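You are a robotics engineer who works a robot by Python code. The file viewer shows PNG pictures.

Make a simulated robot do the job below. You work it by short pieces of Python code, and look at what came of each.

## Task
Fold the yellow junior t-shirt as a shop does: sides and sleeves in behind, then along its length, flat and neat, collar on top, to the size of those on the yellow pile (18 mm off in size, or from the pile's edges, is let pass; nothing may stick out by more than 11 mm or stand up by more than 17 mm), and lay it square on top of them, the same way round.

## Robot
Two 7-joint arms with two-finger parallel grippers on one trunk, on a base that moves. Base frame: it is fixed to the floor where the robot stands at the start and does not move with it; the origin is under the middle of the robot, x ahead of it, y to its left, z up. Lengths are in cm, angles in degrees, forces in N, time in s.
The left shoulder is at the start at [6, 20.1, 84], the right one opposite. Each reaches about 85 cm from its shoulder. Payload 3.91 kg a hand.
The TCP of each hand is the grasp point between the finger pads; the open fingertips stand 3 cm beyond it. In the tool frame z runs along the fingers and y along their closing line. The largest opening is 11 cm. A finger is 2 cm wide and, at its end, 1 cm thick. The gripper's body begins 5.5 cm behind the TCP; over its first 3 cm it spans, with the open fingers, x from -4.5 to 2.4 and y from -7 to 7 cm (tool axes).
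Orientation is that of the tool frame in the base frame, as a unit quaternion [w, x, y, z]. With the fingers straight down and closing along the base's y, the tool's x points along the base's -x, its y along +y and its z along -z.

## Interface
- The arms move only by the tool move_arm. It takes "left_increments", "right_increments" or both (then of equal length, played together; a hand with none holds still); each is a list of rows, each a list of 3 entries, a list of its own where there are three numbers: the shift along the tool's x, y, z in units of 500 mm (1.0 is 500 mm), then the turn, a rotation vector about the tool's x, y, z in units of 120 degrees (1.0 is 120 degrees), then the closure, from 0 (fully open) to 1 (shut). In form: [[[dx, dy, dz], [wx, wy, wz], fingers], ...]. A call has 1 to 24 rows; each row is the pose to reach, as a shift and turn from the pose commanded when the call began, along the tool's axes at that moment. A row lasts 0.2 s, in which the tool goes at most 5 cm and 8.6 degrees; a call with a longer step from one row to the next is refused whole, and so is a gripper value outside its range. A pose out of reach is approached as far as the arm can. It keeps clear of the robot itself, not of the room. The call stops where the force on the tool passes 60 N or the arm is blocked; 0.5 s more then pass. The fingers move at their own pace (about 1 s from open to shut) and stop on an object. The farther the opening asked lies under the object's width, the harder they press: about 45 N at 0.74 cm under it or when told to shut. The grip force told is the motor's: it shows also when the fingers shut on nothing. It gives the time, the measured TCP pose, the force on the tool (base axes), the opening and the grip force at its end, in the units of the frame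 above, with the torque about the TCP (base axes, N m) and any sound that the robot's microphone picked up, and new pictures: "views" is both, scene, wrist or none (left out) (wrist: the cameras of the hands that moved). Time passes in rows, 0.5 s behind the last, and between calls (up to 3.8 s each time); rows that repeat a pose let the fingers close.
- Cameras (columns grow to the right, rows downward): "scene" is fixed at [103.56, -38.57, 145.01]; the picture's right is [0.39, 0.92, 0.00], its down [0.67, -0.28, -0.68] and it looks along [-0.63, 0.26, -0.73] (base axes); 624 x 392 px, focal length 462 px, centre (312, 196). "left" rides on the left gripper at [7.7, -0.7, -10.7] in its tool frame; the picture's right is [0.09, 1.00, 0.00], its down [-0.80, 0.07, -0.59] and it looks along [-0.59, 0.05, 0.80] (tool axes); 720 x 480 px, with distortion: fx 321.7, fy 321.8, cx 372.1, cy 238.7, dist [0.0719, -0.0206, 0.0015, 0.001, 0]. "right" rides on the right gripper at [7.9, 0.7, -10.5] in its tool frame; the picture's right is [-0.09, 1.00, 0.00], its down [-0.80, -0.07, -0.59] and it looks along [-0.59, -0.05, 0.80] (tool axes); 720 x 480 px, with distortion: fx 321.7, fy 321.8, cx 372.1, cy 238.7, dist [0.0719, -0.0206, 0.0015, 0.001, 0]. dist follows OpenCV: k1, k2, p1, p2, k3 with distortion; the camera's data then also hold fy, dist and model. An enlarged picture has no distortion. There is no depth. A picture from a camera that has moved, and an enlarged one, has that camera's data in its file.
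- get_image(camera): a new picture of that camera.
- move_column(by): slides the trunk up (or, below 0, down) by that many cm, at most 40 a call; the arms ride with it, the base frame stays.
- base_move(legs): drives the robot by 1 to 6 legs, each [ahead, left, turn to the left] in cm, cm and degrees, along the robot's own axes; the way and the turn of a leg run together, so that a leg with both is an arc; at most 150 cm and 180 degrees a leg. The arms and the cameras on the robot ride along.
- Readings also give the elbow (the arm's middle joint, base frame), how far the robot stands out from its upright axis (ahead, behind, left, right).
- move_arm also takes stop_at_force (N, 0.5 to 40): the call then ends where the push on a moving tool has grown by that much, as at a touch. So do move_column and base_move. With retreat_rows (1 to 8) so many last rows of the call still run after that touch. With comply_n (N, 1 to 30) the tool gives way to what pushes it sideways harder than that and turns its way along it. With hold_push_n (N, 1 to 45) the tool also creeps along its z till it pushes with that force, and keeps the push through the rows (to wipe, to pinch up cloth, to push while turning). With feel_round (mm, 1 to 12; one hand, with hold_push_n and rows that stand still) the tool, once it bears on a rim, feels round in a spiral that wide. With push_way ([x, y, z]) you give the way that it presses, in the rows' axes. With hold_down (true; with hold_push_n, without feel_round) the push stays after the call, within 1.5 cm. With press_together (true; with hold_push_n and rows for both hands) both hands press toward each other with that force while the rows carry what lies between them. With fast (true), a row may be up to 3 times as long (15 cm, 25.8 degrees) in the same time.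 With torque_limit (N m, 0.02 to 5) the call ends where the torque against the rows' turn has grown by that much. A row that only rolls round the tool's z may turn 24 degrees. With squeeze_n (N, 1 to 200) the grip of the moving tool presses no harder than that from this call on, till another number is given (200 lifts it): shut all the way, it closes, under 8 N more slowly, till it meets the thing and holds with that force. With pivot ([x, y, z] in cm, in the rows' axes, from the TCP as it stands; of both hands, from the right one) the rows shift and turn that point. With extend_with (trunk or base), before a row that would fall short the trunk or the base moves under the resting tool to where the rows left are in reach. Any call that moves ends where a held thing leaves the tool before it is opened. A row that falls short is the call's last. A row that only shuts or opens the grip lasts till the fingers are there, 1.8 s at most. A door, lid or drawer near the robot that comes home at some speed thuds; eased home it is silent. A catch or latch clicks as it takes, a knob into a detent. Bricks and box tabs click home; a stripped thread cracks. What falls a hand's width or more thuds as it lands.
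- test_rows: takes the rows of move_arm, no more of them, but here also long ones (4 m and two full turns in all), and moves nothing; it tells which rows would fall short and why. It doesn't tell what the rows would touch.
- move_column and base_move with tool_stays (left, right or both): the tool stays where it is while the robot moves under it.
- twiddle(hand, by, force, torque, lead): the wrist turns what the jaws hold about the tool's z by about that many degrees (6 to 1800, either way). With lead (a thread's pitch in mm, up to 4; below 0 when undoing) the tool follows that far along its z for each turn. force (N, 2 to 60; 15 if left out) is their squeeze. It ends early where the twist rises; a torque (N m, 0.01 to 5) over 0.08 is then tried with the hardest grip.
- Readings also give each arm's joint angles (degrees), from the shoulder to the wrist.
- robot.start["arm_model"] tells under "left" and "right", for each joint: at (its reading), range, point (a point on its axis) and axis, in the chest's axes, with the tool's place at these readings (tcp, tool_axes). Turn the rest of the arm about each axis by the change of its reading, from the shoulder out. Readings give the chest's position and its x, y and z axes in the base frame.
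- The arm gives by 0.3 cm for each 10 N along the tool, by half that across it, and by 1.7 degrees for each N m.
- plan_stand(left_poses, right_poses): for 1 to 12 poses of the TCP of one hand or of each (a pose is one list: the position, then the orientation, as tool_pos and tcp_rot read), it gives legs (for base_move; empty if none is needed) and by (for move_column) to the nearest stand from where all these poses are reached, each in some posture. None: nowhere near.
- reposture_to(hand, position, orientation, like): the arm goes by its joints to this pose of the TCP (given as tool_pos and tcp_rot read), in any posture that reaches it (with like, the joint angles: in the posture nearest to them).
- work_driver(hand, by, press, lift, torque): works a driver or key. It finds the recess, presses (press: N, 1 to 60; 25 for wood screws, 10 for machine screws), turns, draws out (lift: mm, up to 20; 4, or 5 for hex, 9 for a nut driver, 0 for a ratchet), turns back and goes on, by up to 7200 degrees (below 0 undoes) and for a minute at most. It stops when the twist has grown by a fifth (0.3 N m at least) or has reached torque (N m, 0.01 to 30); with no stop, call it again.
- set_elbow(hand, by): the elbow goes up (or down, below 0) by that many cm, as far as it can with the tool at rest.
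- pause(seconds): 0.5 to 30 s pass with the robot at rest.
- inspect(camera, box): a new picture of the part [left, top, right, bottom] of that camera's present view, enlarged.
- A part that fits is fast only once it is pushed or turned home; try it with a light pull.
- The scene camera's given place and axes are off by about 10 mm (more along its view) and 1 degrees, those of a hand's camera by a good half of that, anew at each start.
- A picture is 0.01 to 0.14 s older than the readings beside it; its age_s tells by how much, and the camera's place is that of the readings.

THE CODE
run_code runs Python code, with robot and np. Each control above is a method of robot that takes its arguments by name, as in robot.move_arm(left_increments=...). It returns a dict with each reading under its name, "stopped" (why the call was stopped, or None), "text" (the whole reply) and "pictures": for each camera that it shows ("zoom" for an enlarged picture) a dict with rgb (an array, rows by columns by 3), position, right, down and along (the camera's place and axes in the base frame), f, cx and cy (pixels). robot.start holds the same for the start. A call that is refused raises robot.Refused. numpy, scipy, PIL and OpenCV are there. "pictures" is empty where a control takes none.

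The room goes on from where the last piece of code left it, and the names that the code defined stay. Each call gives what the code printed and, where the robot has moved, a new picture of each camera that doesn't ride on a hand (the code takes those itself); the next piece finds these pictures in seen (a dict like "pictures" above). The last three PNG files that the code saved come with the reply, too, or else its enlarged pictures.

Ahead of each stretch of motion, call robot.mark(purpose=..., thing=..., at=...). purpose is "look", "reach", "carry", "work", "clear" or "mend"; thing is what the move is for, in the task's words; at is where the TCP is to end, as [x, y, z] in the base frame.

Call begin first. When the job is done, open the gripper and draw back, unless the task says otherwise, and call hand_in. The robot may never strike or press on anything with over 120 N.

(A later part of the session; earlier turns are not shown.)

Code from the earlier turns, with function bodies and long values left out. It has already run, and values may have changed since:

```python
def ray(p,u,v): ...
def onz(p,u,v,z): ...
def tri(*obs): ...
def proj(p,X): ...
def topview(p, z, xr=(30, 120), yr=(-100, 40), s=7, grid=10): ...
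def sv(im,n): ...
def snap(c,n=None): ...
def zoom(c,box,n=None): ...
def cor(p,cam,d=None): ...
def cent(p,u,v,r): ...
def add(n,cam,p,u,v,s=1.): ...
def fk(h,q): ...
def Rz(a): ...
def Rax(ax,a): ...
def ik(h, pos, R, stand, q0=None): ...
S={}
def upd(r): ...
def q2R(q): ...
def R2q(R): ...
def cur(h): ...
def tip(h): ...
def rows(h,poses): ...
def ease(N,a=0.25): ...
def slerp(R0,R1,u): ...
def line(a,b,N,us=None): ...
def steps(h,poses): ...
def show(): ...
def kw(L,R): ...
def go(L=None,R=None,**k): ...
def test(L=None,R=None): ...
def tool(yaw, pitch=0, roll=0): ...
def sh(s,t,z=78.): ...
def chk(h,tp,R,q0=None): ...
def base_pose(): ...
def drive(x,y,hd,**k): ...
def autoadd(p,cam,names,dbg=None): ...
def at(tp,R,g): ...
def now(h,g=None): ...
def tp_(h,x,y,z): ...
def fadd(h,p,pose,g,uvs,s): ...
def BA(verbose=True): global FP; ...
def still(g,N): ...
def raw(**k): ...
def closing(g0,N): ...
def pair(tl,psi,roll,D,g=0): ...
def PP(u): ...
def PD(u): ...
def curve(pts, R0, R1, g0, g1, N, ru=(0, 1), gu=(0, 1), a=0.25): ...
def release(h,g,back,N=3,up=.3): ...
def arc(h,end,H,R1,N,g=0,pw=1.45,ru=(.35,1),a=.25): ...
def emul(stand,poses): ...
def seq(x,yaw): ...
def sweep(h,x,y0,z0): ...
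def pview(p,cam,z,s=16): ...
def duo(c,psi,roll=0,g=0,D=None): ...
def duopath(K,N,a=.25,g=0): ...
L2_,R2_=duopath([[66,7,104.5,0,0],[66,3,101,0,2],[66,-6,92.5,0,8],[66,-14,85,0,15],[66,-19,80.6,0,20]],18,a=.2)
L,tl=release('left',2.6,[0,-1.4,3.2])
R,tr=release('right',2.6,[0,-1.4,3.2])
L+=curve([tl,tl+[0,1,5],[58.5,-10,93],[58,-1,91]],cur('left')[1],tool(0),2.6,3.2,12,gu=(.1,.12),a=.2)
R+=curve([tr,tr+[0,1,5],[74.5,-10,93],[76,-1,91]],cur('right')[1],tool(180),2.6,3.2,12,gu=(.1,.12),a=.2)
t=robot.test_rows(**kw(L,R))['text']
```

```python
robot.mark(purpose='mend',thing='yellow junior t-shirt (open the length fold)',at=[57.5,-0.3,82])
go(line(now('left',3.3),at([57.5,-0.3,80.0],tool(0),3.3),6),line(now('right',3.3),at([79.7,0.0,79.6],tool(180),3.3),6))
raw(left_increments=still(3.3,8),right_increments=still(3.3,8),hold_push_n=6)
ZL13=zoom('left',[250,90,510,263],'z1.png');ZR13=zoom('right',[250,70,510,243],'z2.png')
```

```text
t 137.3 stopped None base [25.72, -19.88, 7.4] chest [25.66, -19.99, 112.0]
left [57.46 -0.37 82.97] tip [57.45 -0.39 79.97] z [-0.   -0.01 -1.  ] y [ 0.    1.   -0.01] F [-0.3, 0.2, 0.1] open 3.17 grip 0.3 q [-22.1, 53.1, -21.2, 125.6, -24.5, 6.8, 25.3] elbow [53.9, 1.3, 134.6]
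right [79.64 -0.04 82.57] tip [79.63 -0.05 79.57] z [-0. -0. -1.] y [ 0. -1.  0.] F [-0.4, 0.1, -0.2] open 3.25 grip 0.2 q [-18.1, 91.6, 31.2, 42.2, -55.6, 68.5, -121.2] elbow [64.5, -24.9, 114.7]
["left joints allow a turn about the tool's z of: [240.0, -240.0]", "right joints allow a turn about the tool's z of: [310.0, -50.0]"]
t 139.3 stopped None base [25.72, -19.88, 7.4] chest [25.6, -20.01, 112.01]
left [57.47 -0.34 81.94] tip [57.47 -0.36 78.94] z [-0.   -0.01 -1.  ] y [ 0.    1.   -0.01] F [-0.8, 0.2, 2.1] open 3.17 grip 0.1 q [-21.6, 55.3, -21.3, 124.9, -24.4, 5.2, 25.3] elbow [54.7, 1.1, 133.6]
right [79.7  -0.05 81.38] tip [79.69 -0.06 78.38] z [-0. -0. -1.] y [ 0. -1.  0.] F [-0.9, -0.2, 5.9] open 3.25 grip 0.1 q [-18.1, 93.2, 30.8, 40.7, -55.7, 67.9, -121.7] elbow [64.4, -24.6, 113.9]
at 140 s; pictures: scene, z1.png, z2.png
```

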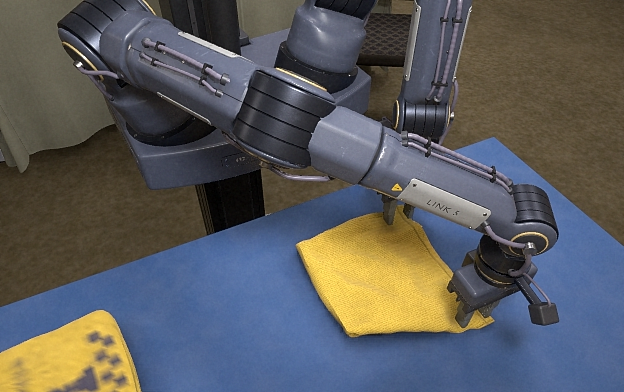

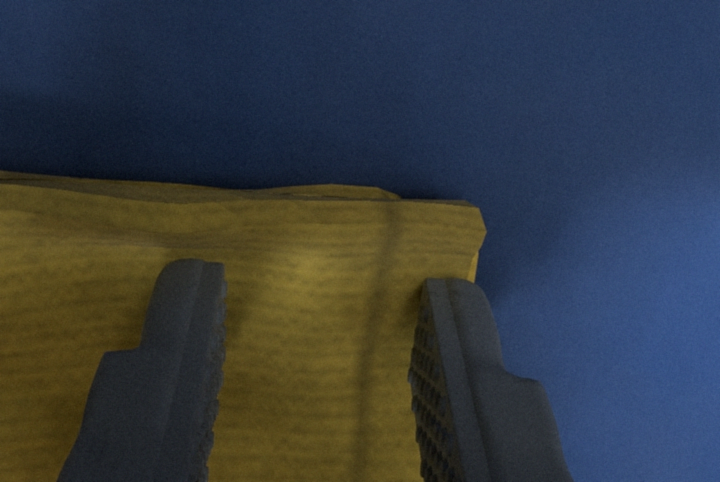

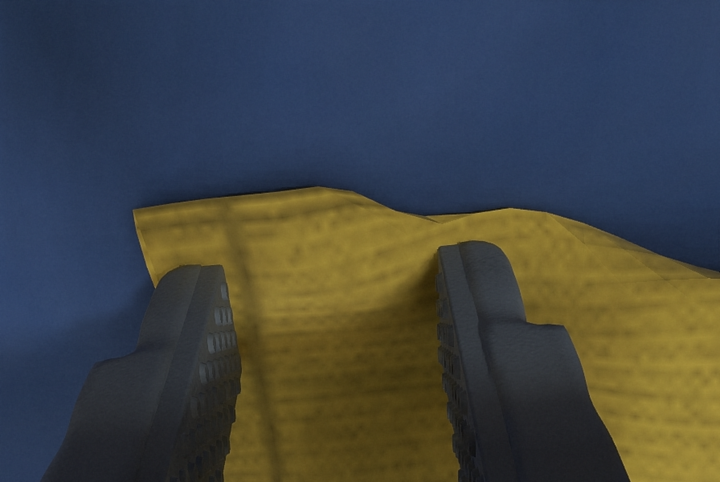

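```python
def pinch(g0,N,hands=('left','right'),F=6,pre=2):
    c=still(g0,pre)+closing(g0,N)+still(0,1)
    r=raw(**{h+'_increments':c for h in hands},hold_push_n=F)
    k=0
    while r['stopped'] and 'left the tool' in r['stopped'] and k<3:
        g=min(S[h+'_opening'] for h in hands);c=closing(g,max(1,int(g/.42)))+still(0,1)
        r=raw(**{h+'_increments':c for h in hands},hold_push_n=F);k+=1
    return r
pinch(3.2,7)
ZL14=zoom('left',[250,90,510,263],'z1.png');ZR14=zoom('right',[250,70,510,243],'z2.png')
```

```text
t 151.4 stopped None base [25.72, -19.88, 7.4] chest [25.58, -20.03, 112.0]
left [57.45 -0.32 81.8 ] tip [57.46 -0.34 78.8 ] z [ 0.   -0.01 -1.  ] y [ 0.01  1.   -0.01] F [0.2, -0.7, 5.4] open 0.27 grip 45.3 q [-21.3, 55.5, -21.3, 124.9, -24.5, 4.8, 25.0] elbow [54.8, 1.2, 133.5]
right [79.72  0.04 81.36] tip [79.71  0.02 78.36] z [-0.   -0.01 -1.  ] y [-0.   -1.    0.01] F [-1.2, -0.1, 6.4] open 0.21 grip 45.2 q [-18.4, 93.5, 30.7, 40.1, -55.4, 68.1, -121.7] elbow [64.3, -24.4, 113.7]
at 152 s; pictures: scene, z1.png, z2.png
```

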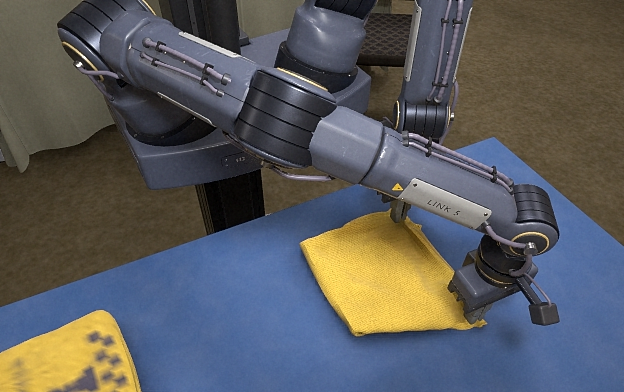

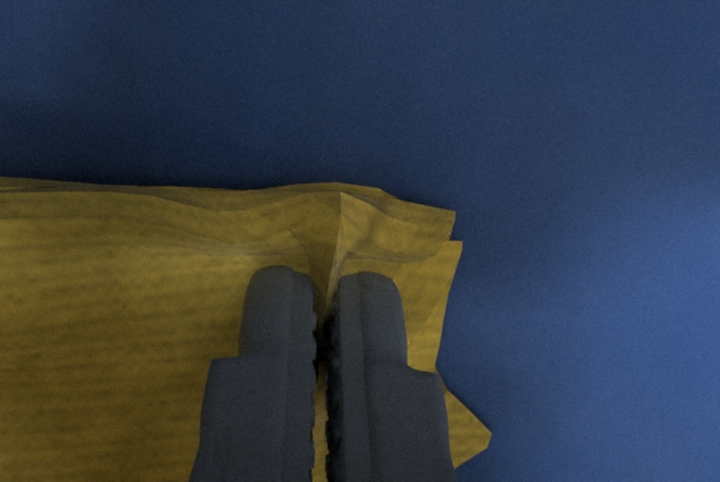

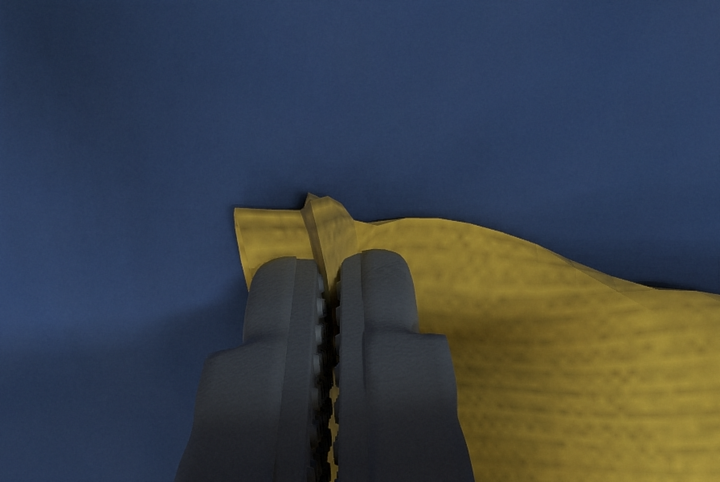

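```python
L=arc('left',[57.7,-40.0,79.9],10.5,tool(0),24,pw=2.0,a=.2);R=arc('right',[79.8,-39.8,79.7],10.5,tool(180),24,pw=2.0,a=.2)
t=robot.test_rows(**kw(L,R))['text'];print(t,steps('left',L),steps('right',R))
if t.startswith('every row'):
    robot.mark(purpose='mend',thing='yellow junior t-shirt (open the length fold)',at=L[-1][0].tolist())
    go(L,R)
    L28=snap('left','l.png');R28=snap('right','r.png')
    ZS24=zoom('scene',[190,180,520,392],'z1.png')
```

```text
every row is in reach (np.float64(2.2492586608423477), np.float64(0.057368794856597884)) (np.float64(2.2561702353045745), np.float64(0.037336961328923265))
t 157.5 stopped None base [25.72, -19.88, 7.4] chest [25.62, -20.24, 112.15]
left [ 57.95 -39.96  82.58] tip [ 57.94 -39.96  79.58] z [-0. -0. -1.] y [-0.  1.  0.] F [-0.3, 0.3, 0.0] open 0.27 grip 45.2 q [-63.3, 81.0, -7.3, 77.6, -3.5, 39.2, 56.8] elbow [47.0, -23.3, 127.4]
right [ 79.82 -39.88  82.37] tip [ 79.82 -39.86  79.37] z [ 0.    0.01 -1.  ] y [-0.   -1.   -0.01] F [-0.1, -0.2, 0.1] open 0.21 grip 45.5 q [29.0, 59.2, 26.2, 88.6, -61.8, 48.5, -139.9] elbow [61.7, -54.9, 123.6]
["left joints allow a turn about the tool's z of: [260.0, -140.0]", "right joints allow a turn about the tool's z of: [290.0, -30.0]"]
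at 158 s; pictures: scene, l.png, r.png, z1.png
```

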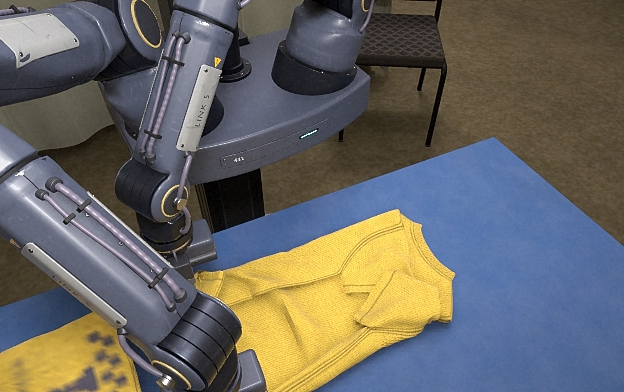

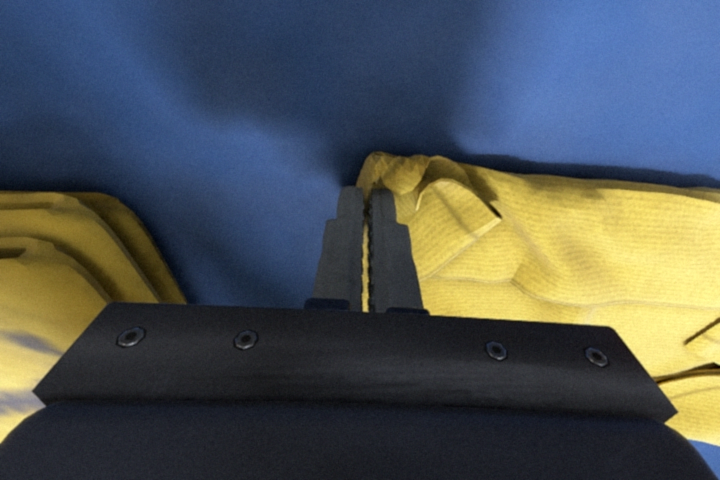

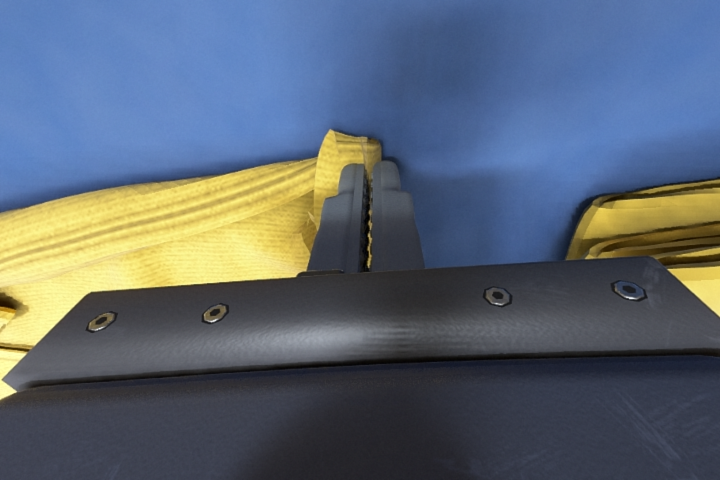

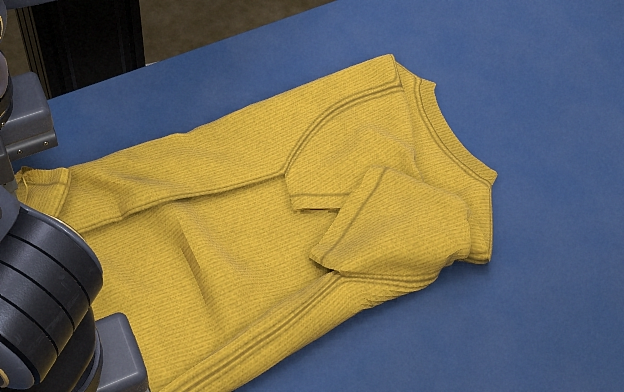

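```python
ZL15=zoom('left',[330,120,600,300],'z1.png');ZR15=zoom('right',[150,100,420,280],'z2.png')
a=topview(cor(L28,'left'),78.9,xr=(52,84),yr=(-46,-20),s=20,grid=2);b=topview(cor(R28,'right'),78.9,xr=(52,84),yr=(-46,-20),s=20,grid=2)
sv(np.hstack([a,b]),'t2.png')
```

```text
at 158 s; pictures: z1.png, z2.png, t2.png
```

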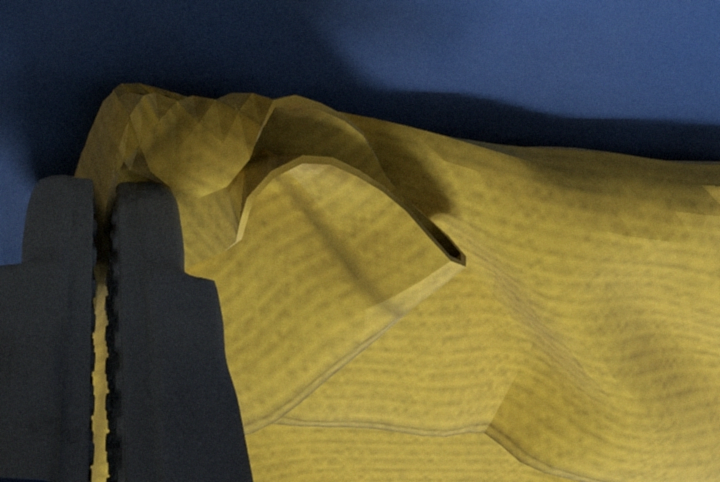

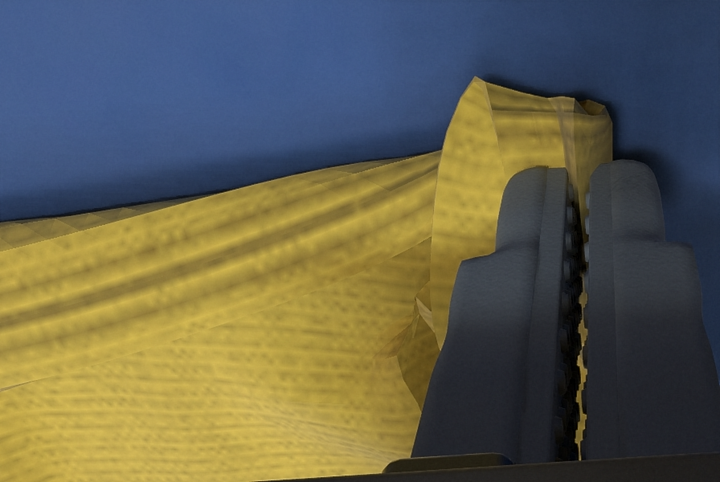

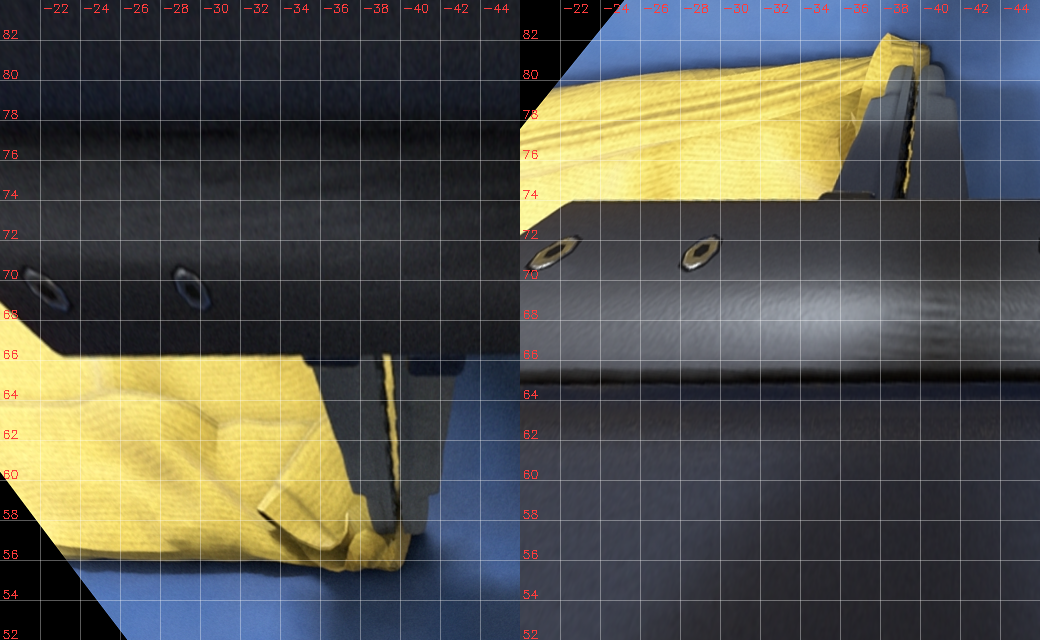

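```python
RL=tool(0);RR=tool(180)
def brush(R,keys):
    # keys: x, y of the trailing pad face, z, opening ; brushing toward -y
    return [at([x,y-g/2,z],R,g) for x,y,z,g in keys]
L=brush(RL,[(57.95,-38.5,80.1,3),(57.95,-38.5,80.3,3),(58.1,-37,81.6,5),(58.4,-34.5,82,7.5),(58.6,-32,81.6,9),(58.6,-31.7,80.2,9),(58.6,-31.7,79.3,9),
  (58.7,-33,79.25,8.5),(58.8,-34.5,79.25,8),(59,-36,79.25,7.3),(59.2,-37.5,79.25,6.6),(59.4,-39,79.25,5.9),(59.6,-40.5,79.2,5.2),(59.8,-42,79.15,4.5),(60,-43.5,79.1,3.8),(60.1,-44.8,79.1,3.1),(60.1,-45.2,80,3.1),(60,-44.5,83,3.1),(59.5,-42,87,3.1),(59,-38.5,90,3.1),(58.7,-36,91.5,3.1)])
R=brush(RR,[(79.8,-38.4,79.9,3),(79.8,-38.4,80.2,3),(79.8,-37.6,80.9,4.5),(79.8,-36.8,81.2,6),(79.8,-36.4,81,6.5),(79.8,-36.3,80.1,6.5),(79.8,-36.3,79.3,6.5),
  (79.8,-37.1,79.25,6.1),(79.8,-38,79.2,5.7),(79.8,-39,79.15,5.3),(79.8,-40,79.1,4.9),(79.8,-41,79.05,4.5),(79.8,-42,79.0,4.1),(79.8,-43,78.95,3.7),(79.8,-44,78.9,3.3),(79.8,-44.8,78.9,2.9),(79.8,-45.2,80,2.9),(79.6,-44.5,83,2.9),(79.2,-42,87,2.9),(78.8,-38.5,90,2.9),(78.5,-36,91.5,2.9)])
t=robot.test_rows(**kw(L,R))['text'];print(t,steps('left',L),steps('right',R))
if t.startswith('every row'):
    robot.mark(purpose='mend',thing='yellow junior t-shirt (turned-back hem)',at=L[15][0].tolist())
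    go(L,R)
    L29=snap('left','l.png');R29=snap('right','r.png')
    a=topview(cor(L29,'left'),78.7,xr=(52,86),yr=(-50,-12),s=18,grid=2);b=topview(cor(R29,'right'),78.7,xr=(52,86),yr=(-50,-12),s=18,grid=2)
    sv(np.hstack([a,b]),'t2.png')
```

```text
every row is in reach (np.float64(4.743416490252569), np.float64(0.3241130095170434)) (np.float64(4.733920151417849), np.float64(0.3623691192584613))
t 162.2 stopped None base [25.72, -19.88, 7.4] chest [25.61, -20.22, 112.1]
left [ 58.65 -37.66  94.47] tip [ 58.66 -37.65  91.47] z [ 0.  0. -1.] y [-0.  1.  0.] F [-0.7, 0.0, -0.3] open 3.14 grip 0.1 q [-64.1, 64.4, -8.1, 83.6, -3.9, 49.6, 55.0] elbow [44.6, -18.2, 135.3]
right [ 78.38 -37.41  94.54] tip [ 78.4  -37.42  91.54] z [ 0.01 -0.   -1.  ] y [-0. -1.  0.] F [-0.1, 0.2, -0.3] open 2.94 grip 0.0 q [26.3, 44.6, 33.6, 94.4, -52.9, 59.1, -139.9] elbow [57.5, -54.4, 131.1]
["left joints allow a turn about the tool's z of: [260.0, -150.0]", "right joints allow a turn about the tool's z of: [350.0, -40.0]"]
at 162 s; pictures: scene, l.png, r.png, t2.png
```

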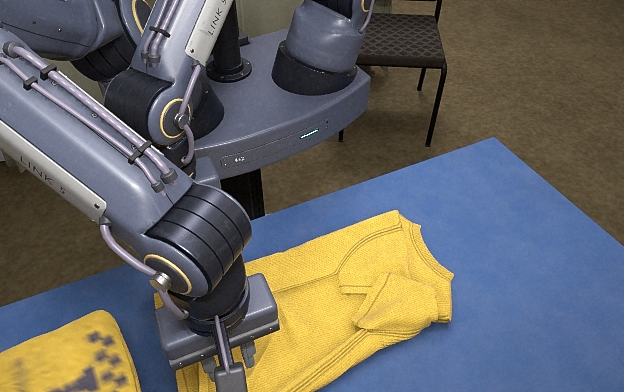

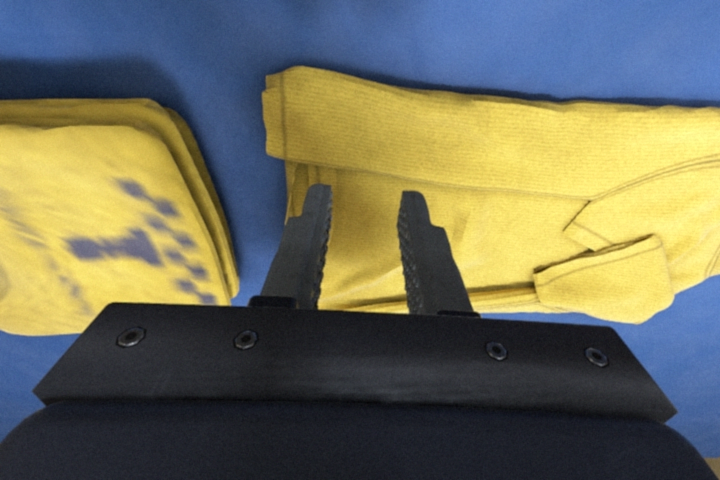

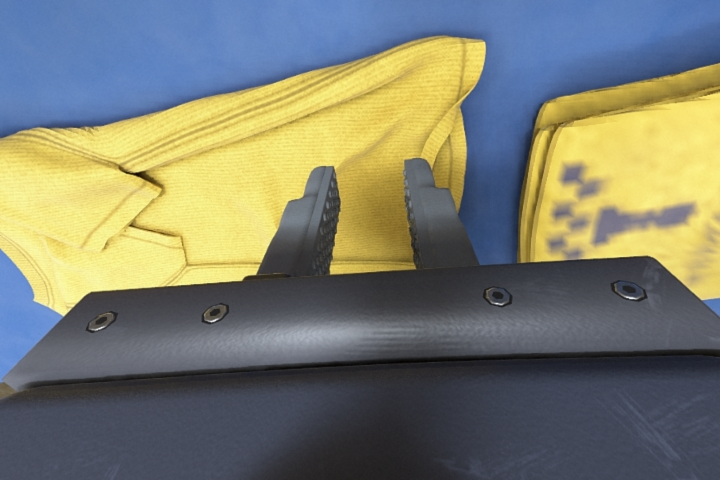

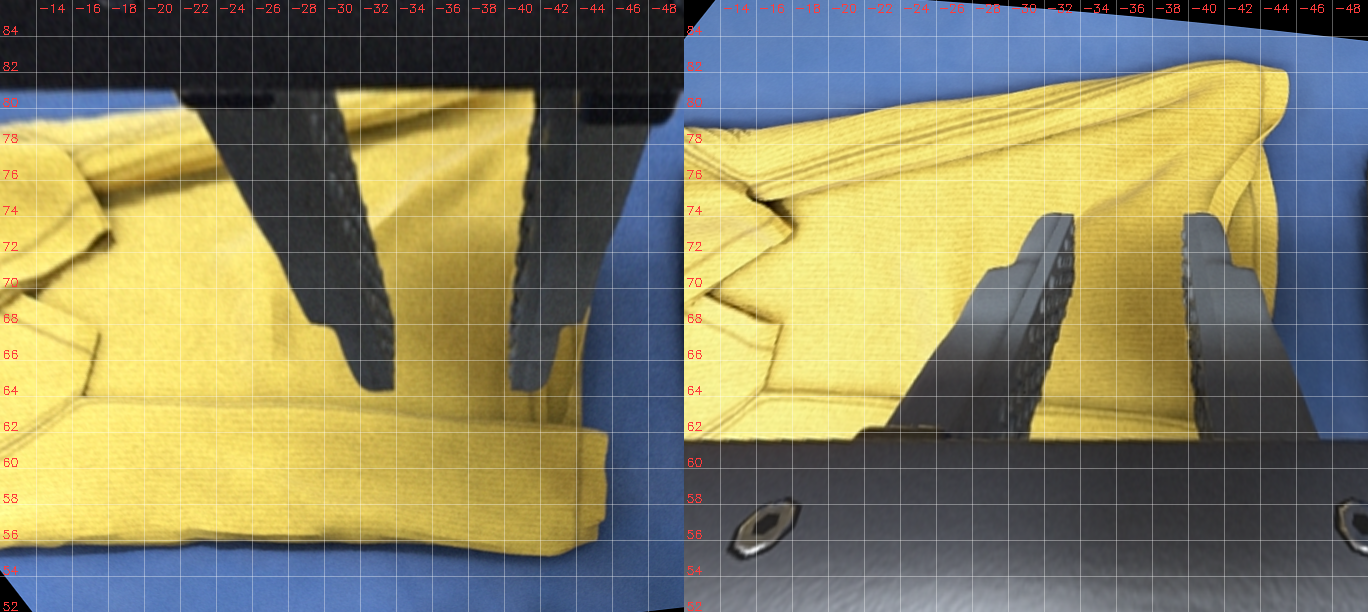

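```python
ZS25=zoom('scene',[270,190,480,380],'z1.png')
sv(topview(cor(ZS25,'scene'),78.9,xr=(52,84),yr=(-30,8),s=24,grid=2),'t1.png')
ZR16=zoom('right',[380,20,520,220],'z2.png')
```

```text
at 162 s; pictures: z1.png, t1.png, z2.png
```

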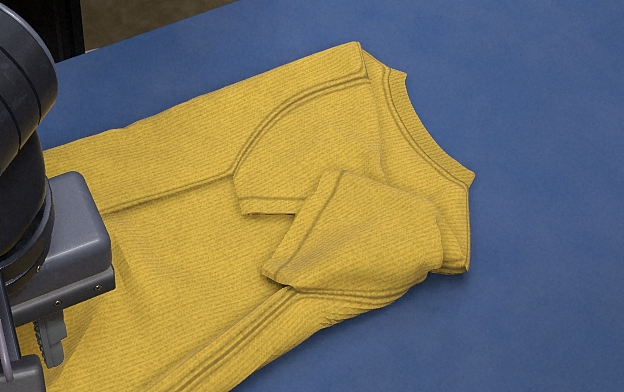

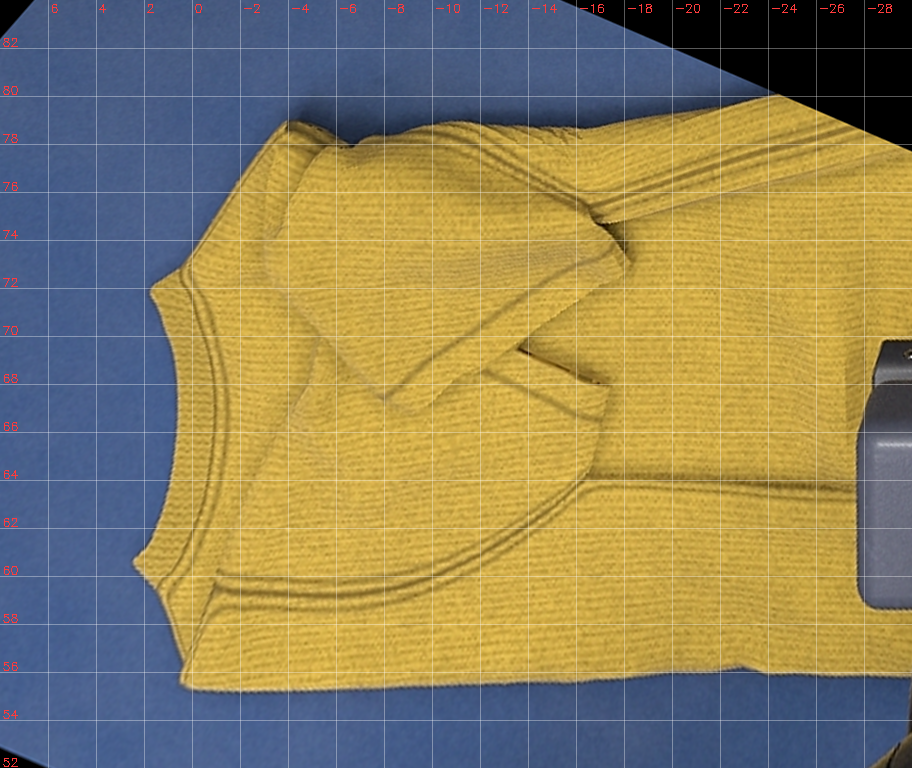

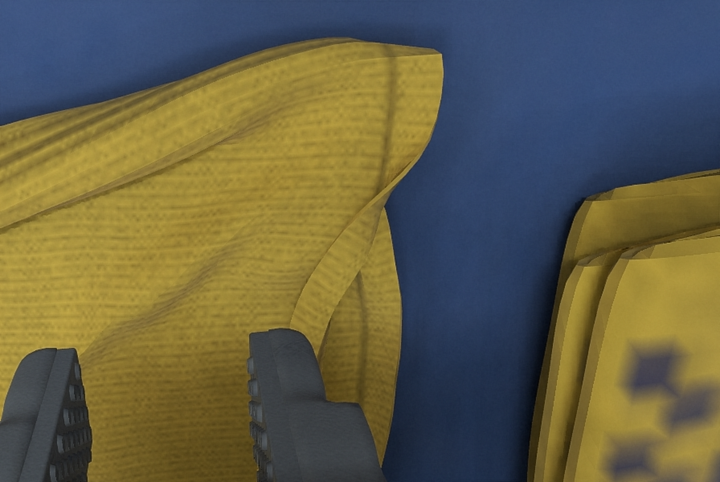

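```python
robot.mark(purpose='mend',thing='yellow junior t-shirt (refold the far side)',at=[69.9,-9.5,82])
L=curve([tip('left'),[61,-24,92],[67.5,-12,89.5],[69.9,-9.5,85]],cur('left')[1],tool(90),3.1,3.1,16,ru=(.1,1))
R=curve([tip('right'),[79.3,-41,89.5],[79.8,-43.9,85]],cur('right')[1],tool(90),2.9,3.6,16,gu=(.1,.12))
t=robot.test_rows(**kw(L,R))['text'];print(t,steps('left',L),steps('right',R))
if t.startswith('every row'):
    go(L,R)
    L30=snap('left','l.png');R30=snap('right','r.png')
    a=topview(cor(L30,'left'),79.4,xr=(56,86),yr=(-20,4),s=20,grid=2);b=topview(cor(R30,'right'),78.5,xr=(56,86),yr=(-50,-26),s=20,grid=2)
    sv(np.hstack([a,b]),'t2.png')
```

```text
every row is in reach (np.float64(2.75895062770816), np.float64(7.594904565262042)) (np.float64(0.7684654340350202), np.float64(6.844150034377624))
t 166.0 stopped None base [25.72, -19.88, 7.4] chest [25.65, -20.17, 112.11]
left [69.91 -9.45 88.11] tip [69.91 -9.45 85.11] z [ 0. -0. -1.] y [-1.  0.  0.] F [-0.6, 0.2, 0.3] open 3.14 grip 0.2 q [-42.1, 60.6, -32.5, 98.9, 16.9, 34.3, 90.4] elbow [52.0, -9.2, 134.5]
right [ 79.84 -43.95  87.94] tip [ 79.82 -43.94  84.94] z [-0.01  0.   -1.  ] y [-1.   -0.    0.01] F [-0.3, -0.1, -0.1] open 3.65 grip 0.1 q [23.7, 47.8, 14.3, 89.8, -42.9, 46.8, -65.9] elbow [59.0, -53.3, 130.0]
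["left joints allow a turn about the tool's z of: [320.0, -110.0]", "right joints allow a turn about the tool's z of: [310.0, -120.0]"]
at 166 s; pictures: scene, l.png, r.png, t2.png
```

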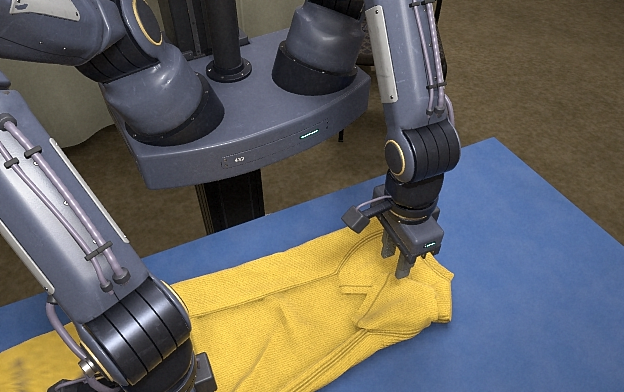

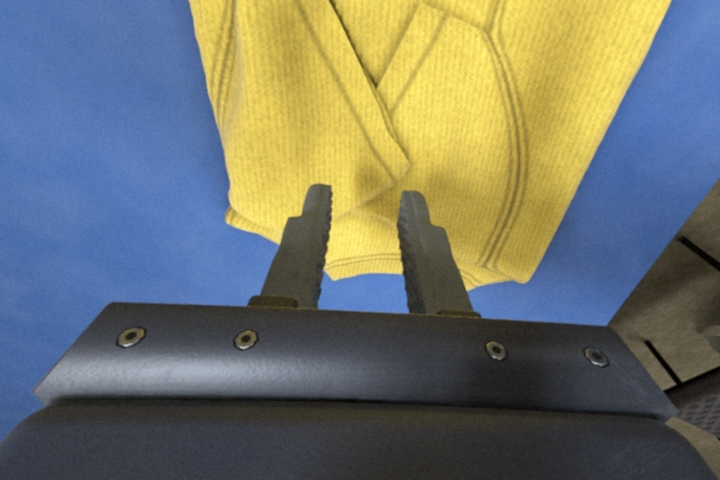

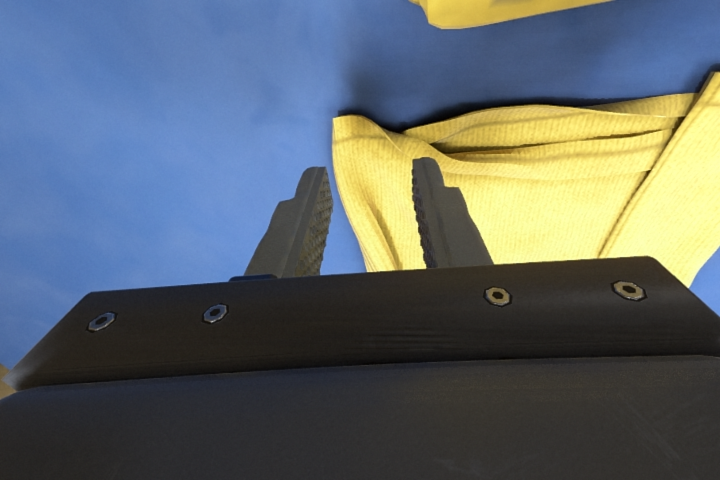

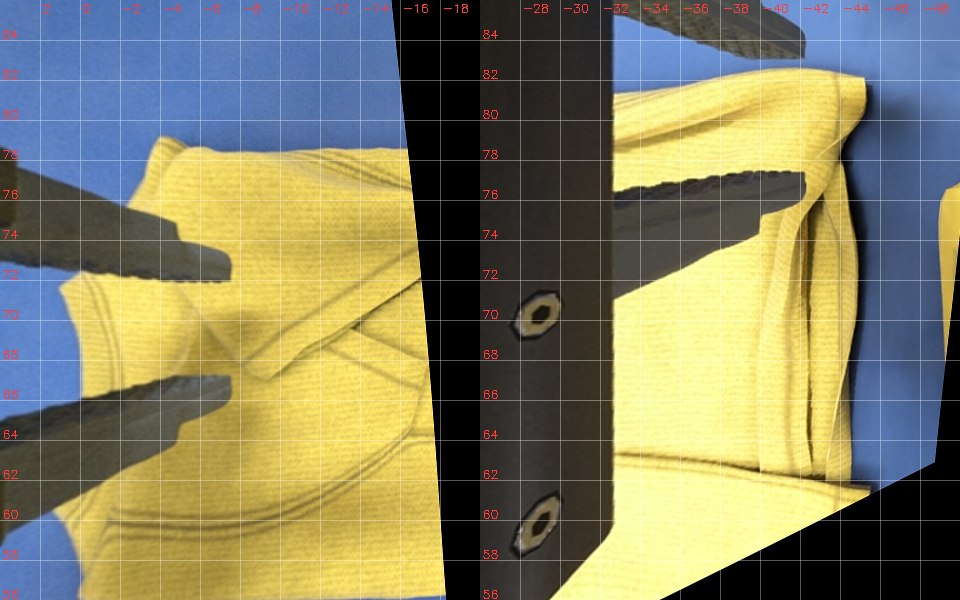

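```python
Rq=tool(90)
keys=[(78,-42.8,85,6),(75,-40.6,84,9),(72.3,-39.2,82.3,9),(71.2,-38.8,80.3,9),(71,-38.8,78.8,9),(71,-39.6,78.65,9),(71,-40.8,78.62,9),(71,-42,78.6,9),(71,-43.2,78.58,9),(71,-44.4,78.55,9),(71,-45.5,78.55,9),(71,-46.3,78.6,9),(71,-46.4,79.8,9),(72,-46,82.3,9),(74.5,-45.3,84.3,6),(77.5,-44.5,85,3.6),(79.3,-44,85,3.6),(79.8,-43.9,85,3.6)]
R=[at(k[:3],Rq,k[3]) for k in keys]
t=robot.test_rows(**kw(None,R))['text'];print(t,steps('right',R))
if t.startswith('every row'):
    robot.mark(purpose='mend',thing='yellow junior t-shirt (turned-back hem)',at=[71,-46.3,81.6])
    go(None,R)
    R31=snap('right','r.png')
    sv(topview(cor(R31,'right'),78.5,xr=(56,86),yr=(-50,-26),s=22,grid=2),'t2.png')
```

```text
every row is in reach (np.float64(3.852272056851642), np.float64(0.3970151702258045))
t 169.9 stopped None base [25.72, -19.88, 7.4] chest [25.65, -20.17, 112.11]
left [69.91 -9.5  88.06] tip [69.91 -9.5  85.06] z [ 0.  0. -1.] y [-1.  0.  0.] F [-0.4, 0.2, 0.2] open 3.14 grip 0.1 q [-42.1, 60.7, -32.4, 98.8, 16.9, 34.2, 90.4] elbow [52.1, -9.3, 134.4]
right [ 79.85 -43.9   88.02] tip [ 79.84 -43.91  85.02] z [-0. -0. -1.] y [-1.  0.  0.] F [-0.5, 0.1, 0.1] open 3.55 grip 0.0 q [23.0, 47.7, 13.6, 90.0, -42.9, 46.6, -65.5] elbow [59.01, -53.1, 130.2]
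["right joints allow a turn about the tool's z of: [310.0, -120.0]"]
at 170 s; pictures: scene, r.png, t2.png
```

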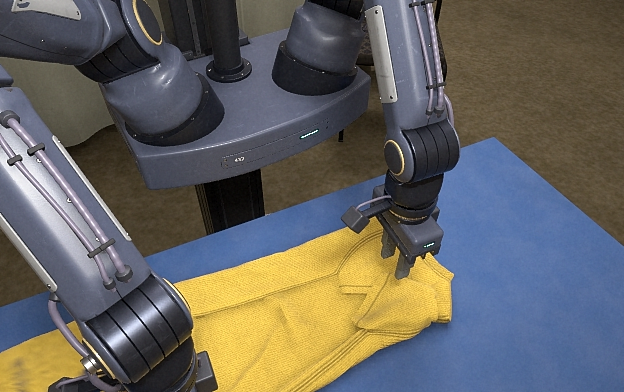

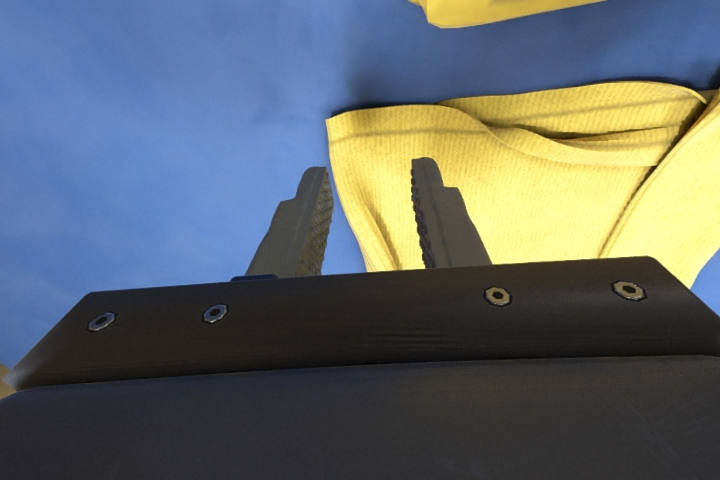

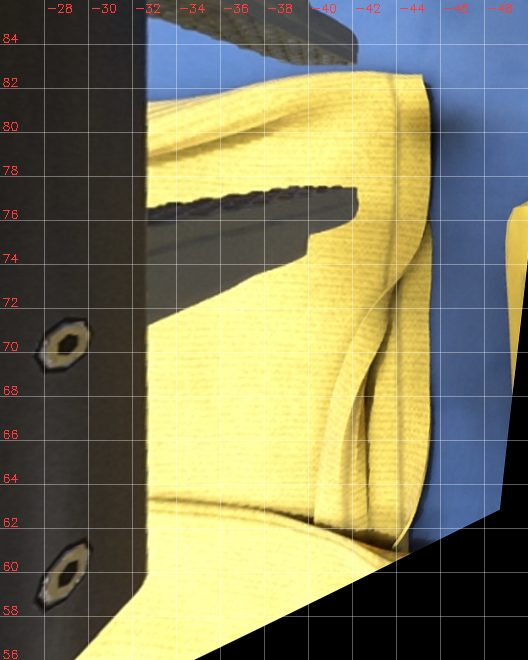

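```python
z=zoom('right',[440,60,720,240],'z1.png')
z=zoom('scene',[130,250,270,345],'z2.png')
```

```text
at 170 s; pictures: z1.png, z2.png
```

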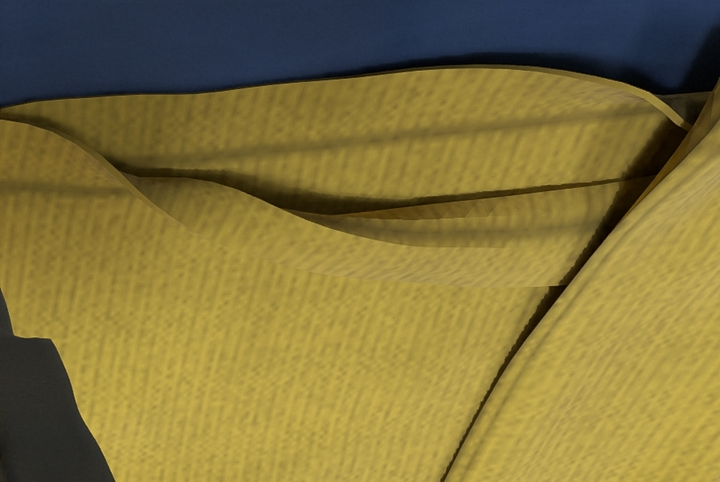

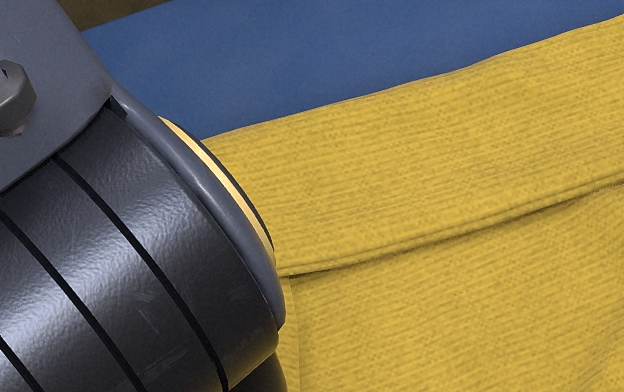

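```python
robot.mark(purpose='mend',thing='yellow junior t-shirt (refold the far side)',at=[69.7,-9.3,81.8])
go(line(now('left',3.1),at([69.7,-9.3,79.4],tool(90),3.1),4),line(now('right',3.55),at([80.05,-43.8,78.8],tool(90),3.55),4))
raw(left_increments=still(3.1,7),right_increments=still(3.55,7),hold_push_n=6)
cl=closing(3.1,7)+still(0,1);cr=closing(3.55,7)+still(0,1)
r=raw(left_increments=cl,right_increments=cr,hold_push_n=6)
if r['stopped']: pinch(min(S['left_opening'],S['right_opening']),4,pre=0)
L32=snap('left','l.png');R32=snap('right','r.png');ZS26=zoom('scene',[190,180,500,392])
sv(topview(cor(ZS26,'scene'),78.6,xr=(50,86),yr=(-40,8),s=18,grid=2),'t1.png')
```

```text
t 171.1 stopped None base [25.72, -19.88, 7.4] chest [25.67, -20.17, 112.11]
left [69.66 -9.23 82.39] tip [69.66 -9.23 79.39] z [ 0. -0. -1.] y [-1.  0.  0.] F [-0.3, 0.2, 0.2] open 3.14 grip 0.1 q [-37.6, 67.7, -29.1, 97.6, 18.7, 27.3, 88.6] elbow [55.0, -9.5, 130.7]
right [ 79.98 -43.74  81.71] tip [ 79.99 -43.74  78.71] z [ 0.  0. -1.] y [-1.  0. -0.] F [0.0, 0.1, 0.2] open 3.55 grip 0.0 q [23.2, 55.7, 10.3, 87.8, -46.1, 39.6, -63.4] elbow [61.6, -52.6, 126.3]
["left joints allow a turn about the tool's z of: [320.0, -120.0]", "right joints allow a turn about the tool's z of: [310.0, -120.0]"]
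t 172.6 stopped None base [25.72, -19.88, 7.4] chest [25.6, -20.15, 112.12]
left [69.69 -9.26 81.65] tip [69.69 -9.26 78.65] z [ 0.  0. -1.] y [-1.  0.  0.] F [-0.6, 0.5, 4.5] open 3.14 grip 0.1 q [-37.0, 68.8, -28.8, 97.0, 18.9, 26.7, 88.5] elbow [55.4, -9.5, 130.1]
right [ 80.03 -43.8   81.28] tip [ 80.04 -43.8   78.28] z [ 0.  0. -1.] y [-1.  0. -0.] F [-1.4, 0.8, 5.2] open 3.57 grip 0.2 q [23.3, 56.4, 10.1, 87.2, -46.2, 39.4, -63.6] elbow [61.8, -52.6, 125.9]
t 177.2 stopped None base [25.72, -19.88, 7.4] chest [25.6, -20.16, 112.11]
left [69.7  -9.28 81.65] tip [69.7  -9.27 78.65] z [ 0.  0. -1.] y [-1.  0. -0.] F [0.3, 0.3, 4.7] open 0.17 grip 45.0 q [-37.3, 69.0, -29.0, 97.0, 19.0, 26.6, 88.7] elbow [55.4, -9.7, 130.1]
right [ 80.06 -43.8   81.28] tip [ 80.07 -43.8   78.28] z [ 0.  0. -1.] y [-1. -0. -0.] F [-0.5, -0.1, 7.0] open 0.32 grip 44.9 q [23.3, 56.4, 10.1, 87.2, -46.2, 39.4, -63.8] elbow [61.8, -52.6, 125.9]
at 177 s; pictures: scene, l.png, r.png, t1.png
```

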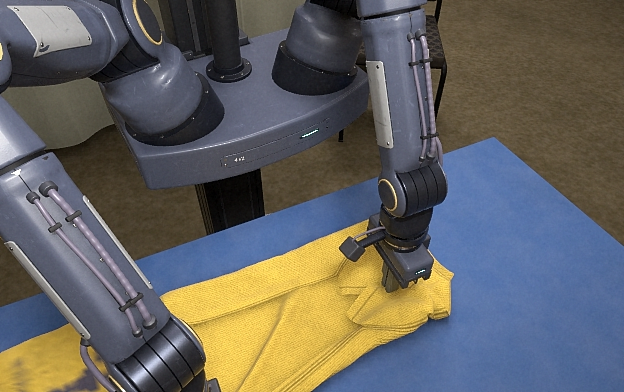

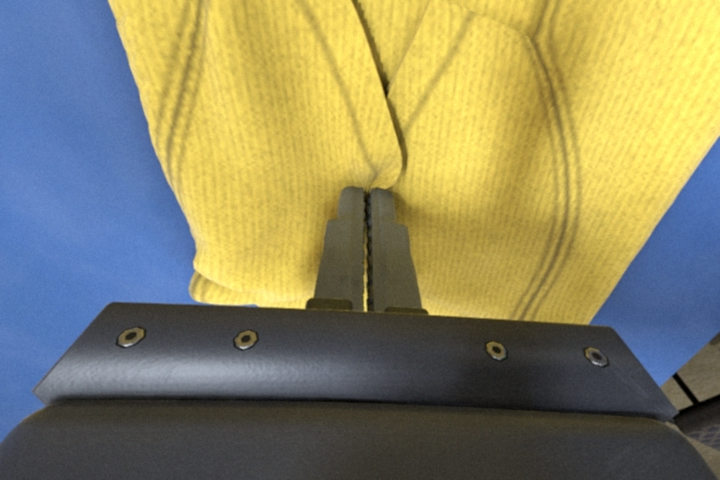

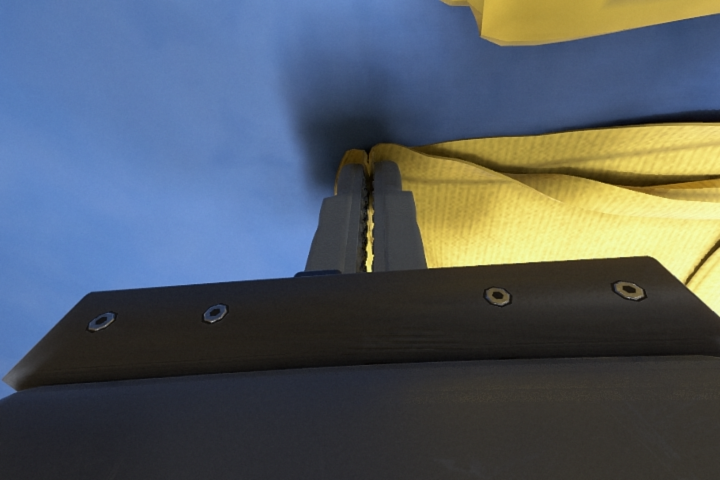

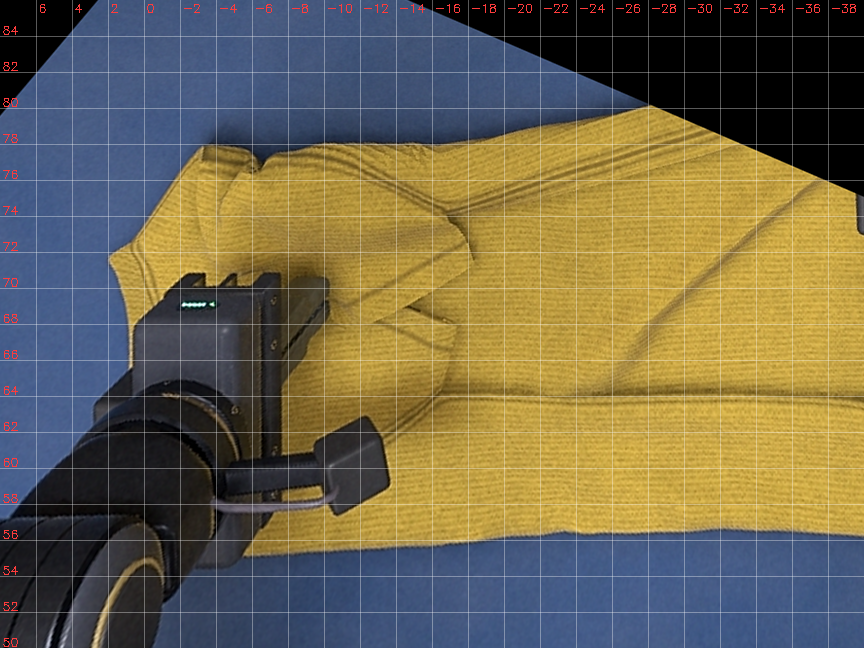

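```python
L=curve([tip('left'),[70.8,-9.5,83],[73,-9.9,88.5],[73.3,-10.1,90.7],[70.5,-10.3,89.6],[67,-10.5,86.3],[64,-10.7,82.8],[61.9,-10.8,80.4]],tool(90),tool(90),0,0,22,a=.2)
R=arc('right',[68.8,-43.8,79.7],4.7,tool(90),22,a=.2)
t=robot.test_rows(**kw(L,R))['text'];print(t,steps('left',L),steps('right',R))
if t.startswith('every row'):
    robot.mark(purpose='mend',thing='yellow junior t-shirt (refold the far side)',at=L[-1][0].tolist())
    go(L,R)
    L33=snap('left','l.png');R33=snap('right','r.png');ZS27=zoom('scene',[170,180,480,392])
    sv(topview(cor(ZS27,'scene'),78.7,xr=(50,82),yr=(-48,8),s=18,grid=2),'t1.png')
```

```text
every row is in reach (np.float64(1.8608062235181426), np.float64(0.2562727885580807)) (np.float64(0.7926189423875002), np.float64(0.03143758644139389))
t 182.1 stopped None base [25.72, -19.88, 7.4] chest [25.62, -20.17, 112.11]
left [ 61.9  -10.76  83.19] tip [ 61.89 -10.77  80.19] z [-0. -0. -1.] y [-1.  0.  0.] F [-0.1, 0.2, 0.2] open 0.17 grip 45.5 q [-43.2, 63.2, -26.7, 113.1, 21.2, 17.6, 90.0] elbow [52.3, -10.5, 133.5]
right [ 68.74 -43.68  82.47] tip [ 68.74 -43.69  79.47] z [ 0. -0. -1.] y [-1. -0.  0.] F [-0.1, 0.1, 0.3] open 0.32 grip 44.7 q [19.1, 45.7, 0.7, 113.0, -55.2, 24.2, -49.8] elbow [58.7, -51.7, 131.6]
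["left joints allow a turn about the tool's z of: [340.0, -120.0]", "right joints allow a turn about the tool's z of: [330.0, -130.0]"]
at 182 s; pictures: scene, l.png, r.png, t1.png
```

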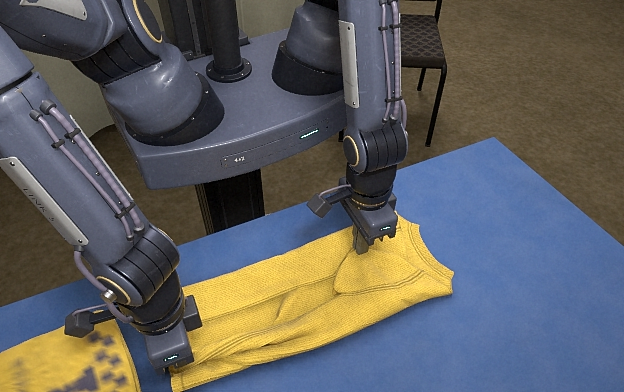

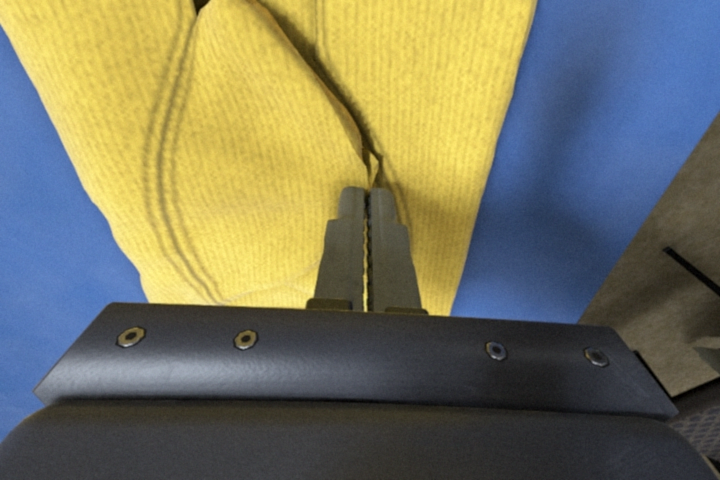

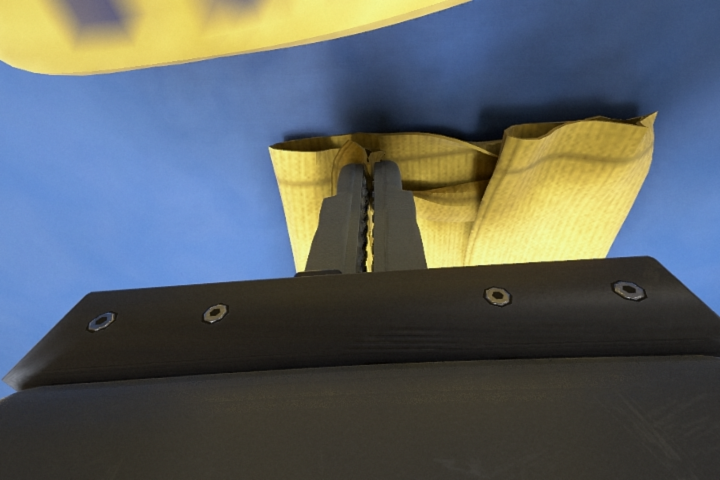

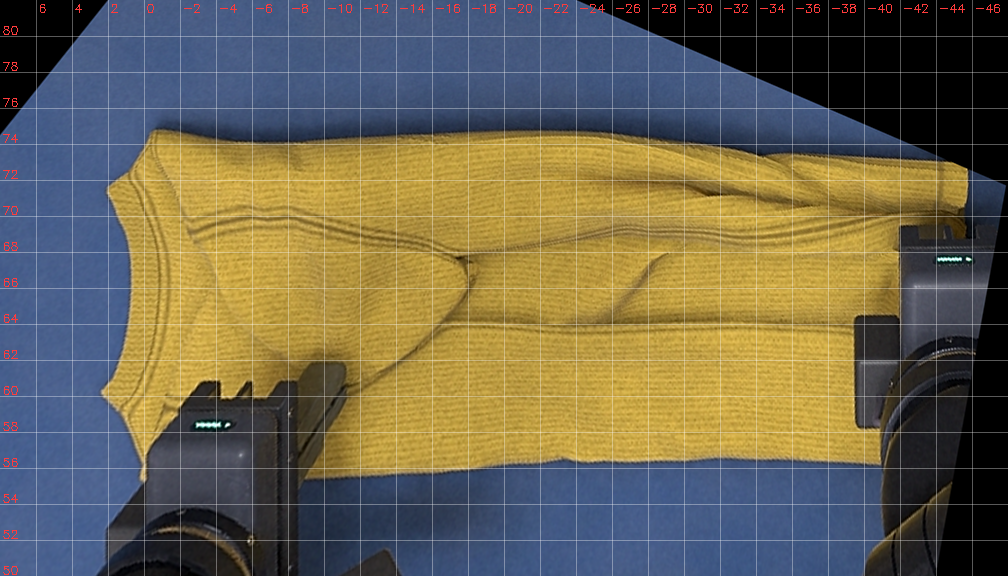

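```python
z=zoom('scene',[180,280,360,392],'z1.png')
z=zoom('scene',[300,220,460,320],'z2.png')
z=zoom('left',[130,0,430,200],'z3.png')
```

```text
at 182 s; pictures: z1.png, z2.png, z3.png
```

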